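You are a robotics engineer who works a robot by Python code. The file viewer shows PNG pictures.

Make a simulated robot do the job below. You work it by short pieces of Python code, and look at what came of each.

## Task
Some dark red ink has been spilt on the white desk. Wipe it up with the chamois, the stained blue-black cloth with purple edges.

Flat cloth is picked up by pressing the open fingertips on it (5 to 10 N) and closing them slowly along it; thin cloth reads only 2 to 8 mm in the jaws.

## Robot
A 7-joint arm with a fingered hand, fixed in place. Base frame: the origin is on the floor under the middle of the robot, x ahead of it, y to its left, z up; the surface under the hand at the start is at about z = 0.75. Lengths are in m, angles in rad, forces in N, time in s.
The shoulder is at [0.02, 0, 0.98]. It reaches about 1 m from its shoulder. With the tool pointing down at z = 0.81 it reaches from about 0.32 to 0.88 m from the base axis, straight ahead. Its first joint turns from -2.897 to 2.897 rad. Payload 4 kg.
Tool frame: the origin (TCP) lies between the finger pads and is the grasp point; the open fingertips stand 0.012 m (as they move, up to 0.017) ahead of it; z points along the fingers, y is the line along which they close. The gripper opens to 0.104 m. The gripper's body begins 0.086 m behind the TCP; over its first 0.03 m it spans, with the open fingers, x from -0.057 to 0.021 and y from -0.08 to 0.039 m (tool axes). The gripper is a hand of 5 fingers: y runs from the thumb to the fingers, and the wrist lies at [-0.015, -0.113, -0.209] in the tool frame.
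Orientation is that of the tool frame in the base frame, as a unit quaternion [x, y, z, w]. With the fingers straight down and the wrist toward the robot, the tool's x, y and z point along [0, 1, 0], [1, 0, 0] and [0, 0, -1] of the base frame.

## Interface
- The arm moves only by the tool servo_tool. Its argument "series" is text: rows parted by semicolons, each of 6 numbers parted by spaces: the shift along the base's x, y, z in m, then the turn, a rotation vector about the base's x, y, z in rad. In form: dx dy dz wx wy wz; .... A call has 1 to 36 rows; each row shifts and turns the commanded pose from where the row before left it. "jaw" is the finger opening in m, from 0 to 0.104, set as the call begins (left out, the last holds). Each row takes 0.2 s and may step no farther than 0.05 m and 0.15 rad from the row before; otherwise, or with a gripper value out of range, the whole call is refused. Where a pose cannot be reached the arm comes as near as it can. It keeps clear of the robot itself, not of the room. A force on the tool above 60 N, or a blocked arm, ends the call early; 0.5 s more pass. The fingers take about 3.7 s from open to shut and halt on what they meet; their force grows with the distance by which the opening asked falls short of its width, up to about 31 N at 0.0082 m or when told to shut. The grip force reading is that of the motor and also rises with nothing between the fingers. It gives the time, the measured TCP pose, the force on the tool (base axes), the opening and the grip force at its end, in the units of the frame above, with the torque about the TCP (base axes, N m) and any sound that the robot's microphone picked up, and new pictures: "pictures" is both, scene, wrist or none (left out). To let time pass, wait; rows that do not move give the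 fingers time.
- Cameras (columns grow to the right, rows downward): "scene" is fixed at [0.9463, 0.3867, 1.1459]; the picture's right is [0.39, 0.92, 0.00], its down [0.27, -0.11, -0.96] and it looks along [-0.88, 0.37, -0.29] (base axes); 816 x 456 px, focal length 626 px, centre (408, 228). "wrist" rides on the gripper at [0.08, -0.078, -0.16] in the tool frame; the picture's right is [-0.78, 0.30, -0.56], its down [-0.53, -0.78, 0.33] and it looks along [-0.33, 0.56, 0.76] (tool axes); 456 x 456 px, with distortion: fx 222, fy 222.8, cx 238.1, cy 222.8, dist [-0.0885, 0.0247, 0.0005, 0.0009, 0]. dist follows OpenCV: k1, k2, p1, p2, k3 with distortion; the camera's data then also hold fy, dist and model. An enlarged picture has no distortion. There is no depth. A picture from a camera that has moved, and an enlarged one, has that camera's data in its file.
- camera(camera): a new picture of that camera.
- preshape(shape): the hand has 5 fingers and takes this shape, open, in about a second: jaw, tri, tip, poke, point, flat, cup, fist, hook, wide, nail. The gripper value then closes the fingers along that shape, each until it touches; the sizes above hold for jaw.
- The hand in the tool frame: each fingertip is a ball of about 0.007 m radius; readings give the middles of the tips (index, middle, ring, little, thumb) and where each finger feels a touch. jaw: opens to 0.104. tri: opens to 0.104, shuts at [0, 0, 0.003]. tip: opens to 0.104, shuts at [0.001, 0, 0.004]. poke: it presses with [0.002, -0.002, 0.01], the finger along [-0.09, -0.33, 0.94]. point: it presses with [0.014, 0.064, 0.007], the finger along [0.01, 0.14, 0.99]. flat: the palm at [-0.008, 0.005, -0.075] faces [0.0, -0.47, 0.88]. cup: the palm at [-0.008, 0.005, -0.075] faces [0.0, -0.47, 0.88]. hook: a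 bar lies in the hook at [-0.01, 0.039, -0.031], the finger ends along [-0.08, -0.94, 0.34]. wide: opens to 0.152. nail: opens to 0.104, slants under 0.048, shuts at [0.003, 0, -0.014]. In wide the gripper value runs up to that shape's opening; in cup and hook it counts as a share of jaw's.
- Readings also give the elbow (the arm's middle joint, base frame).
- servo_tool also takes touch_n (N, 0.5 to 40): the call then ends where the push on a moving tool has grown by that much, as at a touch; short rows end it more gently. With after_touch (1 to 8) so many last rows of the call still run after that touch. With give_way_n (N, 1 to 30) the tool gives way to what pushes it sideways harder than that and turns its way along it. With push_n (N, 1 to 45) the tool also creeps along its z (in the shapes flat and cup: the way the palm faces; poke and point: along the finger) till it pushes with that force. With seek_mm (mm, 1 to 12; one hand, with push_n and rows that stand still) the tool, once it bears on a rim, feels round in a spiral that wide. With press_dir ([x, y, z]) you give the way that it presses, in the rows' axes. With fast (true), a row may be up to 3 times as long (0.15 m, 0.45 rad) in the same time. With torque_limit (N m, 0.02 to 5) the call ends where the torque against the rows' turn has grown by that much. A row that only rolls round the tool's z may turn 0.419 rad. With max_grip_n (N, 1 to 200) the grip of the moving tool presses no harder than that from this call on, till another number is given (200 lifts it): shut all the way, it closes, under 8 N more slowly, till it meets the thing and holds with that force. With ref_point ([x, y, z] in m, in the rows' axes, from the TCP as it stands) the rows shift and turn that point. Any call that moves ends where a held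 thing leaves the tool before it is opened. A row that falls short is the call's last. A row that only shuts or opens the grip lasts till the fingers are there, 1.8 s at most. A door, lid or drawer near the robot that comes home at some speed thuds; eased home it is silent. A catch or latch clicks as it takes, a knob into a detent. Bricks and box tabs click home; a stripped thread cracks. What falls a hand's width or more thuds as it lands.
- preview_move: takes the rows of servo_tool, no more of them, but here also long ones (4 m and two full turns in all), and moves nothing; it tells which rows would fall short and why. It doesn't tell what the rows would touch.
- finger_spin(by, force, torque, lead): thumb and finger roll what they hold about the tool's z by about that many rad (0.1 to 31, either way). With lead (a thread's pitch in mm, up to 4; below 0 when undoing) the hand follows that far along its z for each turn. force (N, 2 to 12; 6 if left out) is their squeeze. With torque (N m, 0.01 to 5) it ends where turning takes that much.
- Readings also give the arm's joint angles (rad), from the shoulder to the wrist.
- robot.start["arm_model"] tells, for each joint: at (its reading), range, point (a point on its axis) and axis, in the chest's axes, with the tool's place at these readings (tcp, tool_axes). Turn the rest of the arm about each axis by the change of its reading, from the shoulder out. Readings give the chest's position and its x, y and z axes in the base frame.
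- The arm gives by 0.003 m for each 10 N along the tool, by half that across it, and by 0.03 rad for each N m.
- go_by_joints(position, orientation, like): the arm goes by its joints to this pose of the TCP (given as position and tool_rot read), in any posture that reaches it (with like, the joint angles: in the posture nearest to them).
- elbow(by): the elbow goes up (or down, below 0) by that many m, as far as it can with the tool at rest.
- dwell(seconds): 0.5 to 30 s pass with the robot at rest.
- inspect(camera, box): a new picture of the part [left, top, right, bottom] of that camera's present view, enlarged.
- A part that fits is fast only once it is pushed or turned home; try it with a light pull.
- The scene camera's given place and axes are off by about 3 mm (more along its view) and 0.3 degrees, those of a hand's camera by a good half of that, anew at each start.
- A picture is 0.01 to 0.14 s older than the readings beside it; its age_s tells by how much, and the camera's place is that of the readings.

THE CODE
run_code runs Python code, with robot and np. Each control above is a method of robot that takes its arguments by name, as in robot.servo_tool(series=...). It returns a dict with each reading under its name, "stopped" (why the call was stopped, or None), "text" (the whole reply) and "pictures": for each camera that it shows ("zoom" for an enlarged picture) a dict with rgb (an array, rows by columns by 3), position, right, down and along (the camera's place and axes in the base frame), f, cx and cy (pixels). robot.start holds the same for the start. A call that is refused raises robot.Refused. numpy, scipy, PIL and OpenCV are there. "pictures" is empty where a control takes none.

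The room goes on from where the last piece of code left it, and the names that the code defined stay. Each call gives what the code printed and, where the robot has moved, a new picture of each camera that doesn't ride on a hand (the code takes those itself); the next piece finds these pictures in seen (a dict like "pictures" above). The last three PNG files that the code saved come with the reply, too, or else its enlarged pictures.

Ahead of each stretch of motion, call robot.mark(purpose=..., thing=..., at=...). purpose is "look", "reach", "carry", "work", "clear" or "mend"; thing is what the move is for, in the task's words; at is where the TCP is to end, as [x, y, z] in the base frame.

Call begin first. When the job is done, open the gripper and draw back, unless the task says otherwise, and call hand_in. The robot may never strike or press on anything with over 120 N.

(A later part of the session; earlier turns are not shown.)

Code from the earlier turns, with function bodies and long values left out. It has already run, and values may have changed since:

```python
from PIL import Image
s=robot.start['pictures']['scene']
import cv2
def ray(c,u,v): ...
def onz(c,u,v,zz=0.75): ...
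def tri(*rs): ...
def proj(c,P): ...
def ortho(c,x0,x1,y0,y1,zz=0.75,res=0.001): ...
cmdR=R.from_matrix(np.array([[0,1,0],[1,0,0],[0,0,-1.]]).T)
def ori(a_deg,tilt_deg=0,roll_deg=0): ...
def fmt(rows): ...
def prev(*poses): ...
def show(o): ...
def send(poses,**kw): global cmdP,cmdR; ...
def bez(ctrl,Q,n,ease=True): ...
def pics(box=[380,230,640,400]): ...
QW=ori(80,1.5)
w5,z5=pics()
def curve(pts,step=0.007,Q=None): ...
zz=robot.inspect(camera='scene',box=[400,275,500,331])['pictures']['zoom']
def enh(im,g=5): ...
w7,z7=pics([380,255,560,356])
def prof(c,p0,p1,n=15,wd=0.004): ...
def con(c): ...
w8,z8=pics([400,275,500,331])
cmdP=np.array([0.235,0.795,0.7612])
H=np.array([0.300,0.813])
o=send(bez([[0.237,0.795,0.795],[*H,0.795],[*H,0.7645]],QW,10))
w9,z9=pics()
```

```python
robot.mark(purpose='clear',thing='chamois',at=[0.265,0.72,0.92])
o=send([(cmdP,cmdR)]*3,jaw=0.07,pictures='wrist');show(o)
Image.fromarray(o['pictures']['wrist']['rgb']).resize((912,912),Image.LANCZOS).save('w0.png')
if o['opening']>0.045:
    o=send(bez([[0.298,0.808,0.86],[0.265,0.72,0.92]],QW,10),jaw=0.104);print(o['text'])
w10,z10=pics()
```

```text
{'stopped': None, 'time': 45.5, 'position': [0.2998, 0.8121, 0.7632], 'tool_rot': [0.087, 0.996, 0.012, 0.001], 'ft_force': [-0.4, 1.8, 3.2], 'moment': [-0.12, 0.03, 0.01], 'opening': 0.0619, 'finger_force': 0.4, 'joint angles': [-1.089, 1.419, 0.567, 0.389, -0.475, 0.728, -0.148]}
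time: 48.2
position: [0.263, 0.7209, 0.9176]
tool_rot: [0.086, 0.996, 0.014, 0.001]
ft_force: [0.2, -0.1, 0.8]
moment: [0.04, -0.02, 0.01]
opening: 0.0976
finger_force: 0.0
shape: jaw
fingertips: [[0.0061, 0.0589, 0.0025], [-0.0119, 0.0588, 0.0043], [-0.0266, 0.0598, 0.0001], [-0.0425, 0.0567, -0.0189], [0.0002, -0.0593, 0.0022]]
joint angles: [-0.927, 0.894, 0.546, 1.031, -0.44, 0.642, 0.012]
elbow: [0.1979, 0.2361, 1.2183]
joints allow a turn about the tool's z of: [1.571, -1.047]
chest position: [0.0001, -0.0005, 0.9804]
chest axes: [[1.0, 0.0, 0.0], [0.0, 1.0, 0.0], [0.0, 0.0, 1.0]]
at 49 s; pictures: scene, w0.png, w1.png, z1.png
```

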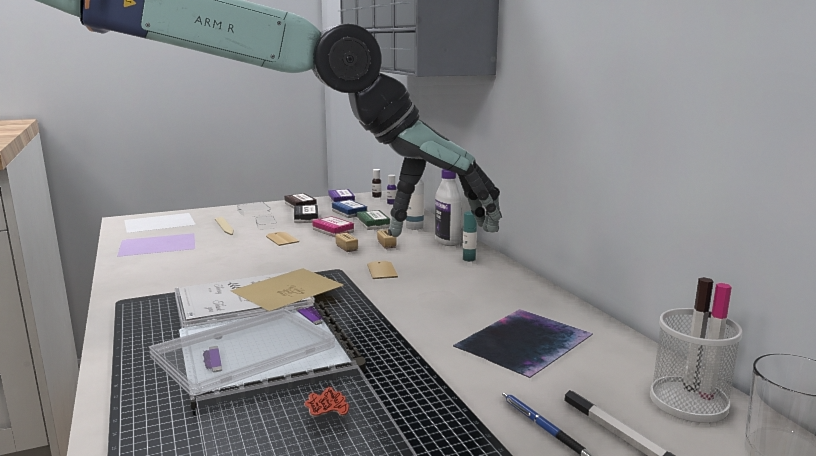

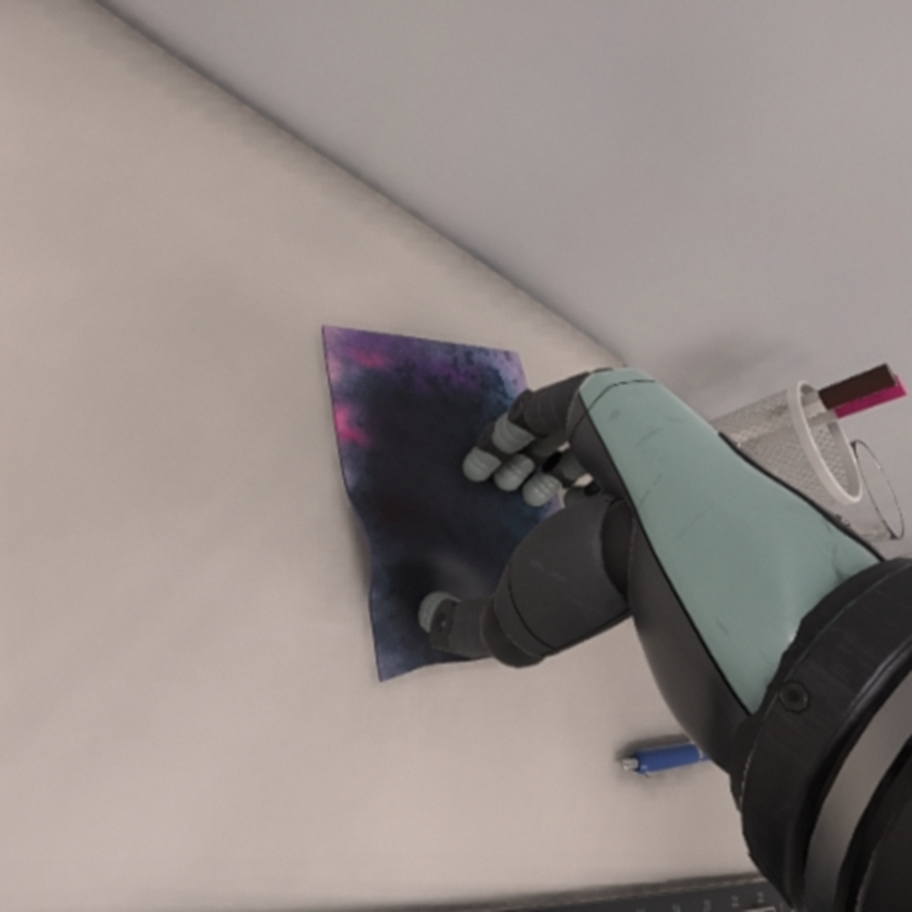

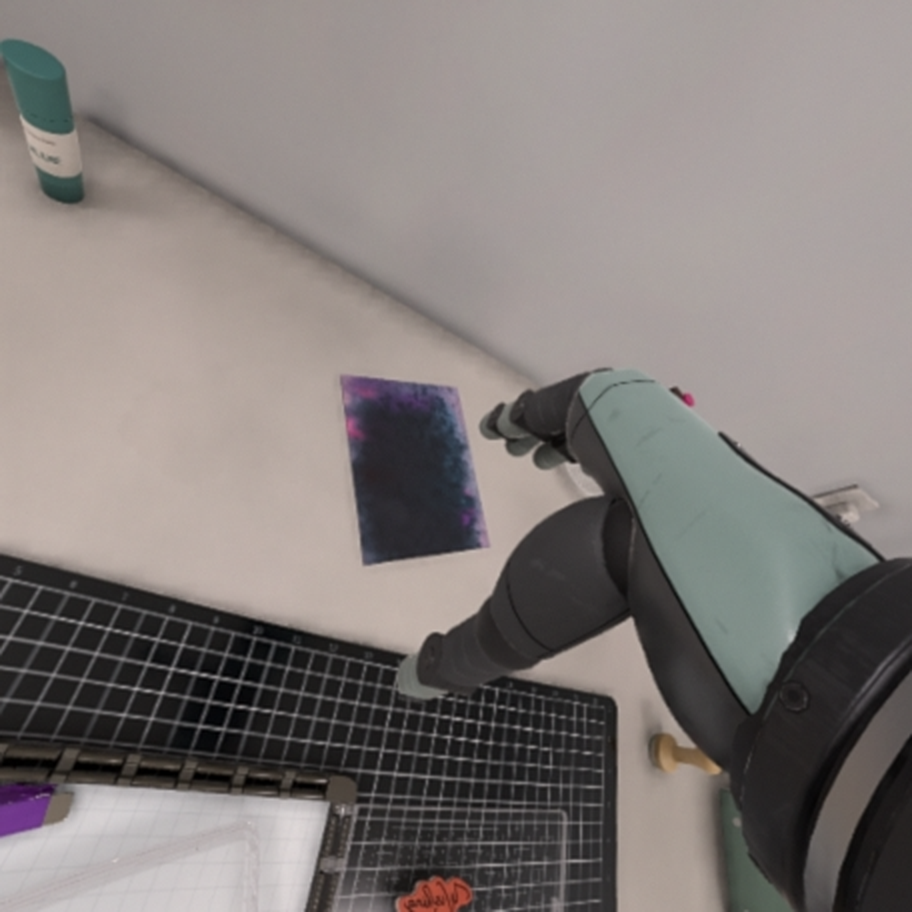

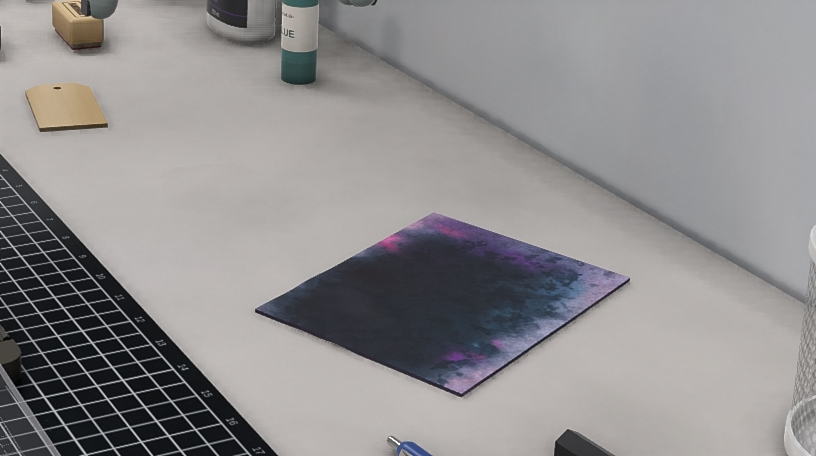

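```python
C=np.array([onz(z10,*p)[:2] for p in [(255,310),(434,212),(630,278),(462,393)]]);print(C.mean(0)-[0.2995,0.8476],np.degrees(np.arctan2(*(C[2]-C[1])[::-1]))-17.1)
a=robot.inspect(camera='scene',box=[380,262,516,338])['pictures']['zoom'];Image.fromarray(a['rgb']).save('z1.png')
b=robot.inspect(camera='scene',box=[90,150,490,330])['pictures']['zoom'];Image.fromarray(b['rgb']).save('z2.png')
s2=robot.camera(camera='scene')['pictures']['scene']
Image.fromarray(np.clip(np.abs(s2['rgb'].astype(int)-s['rgb'])*4,0,255).astype(np.uint8)).save('d.png')
```

```text
[-0.0118 -0.0072] 6.375875663839857
at 51 s; pictures: z1.png, z2.png, d.png
```

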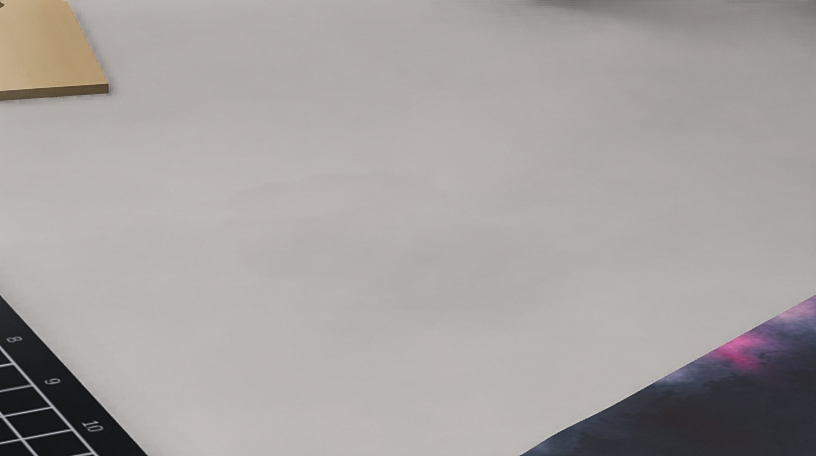

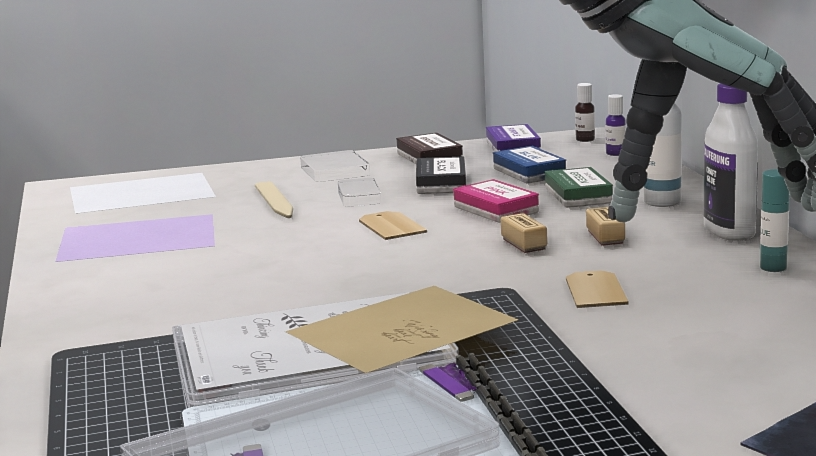

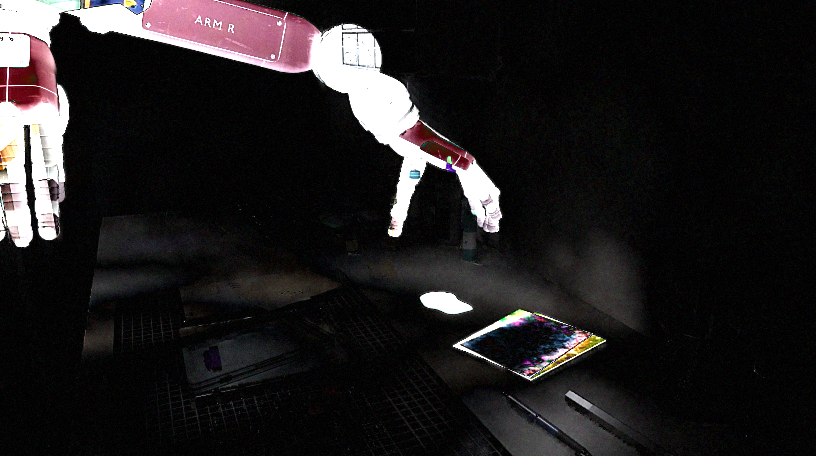

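Request:
hand_in()

```text
Handed in.
```

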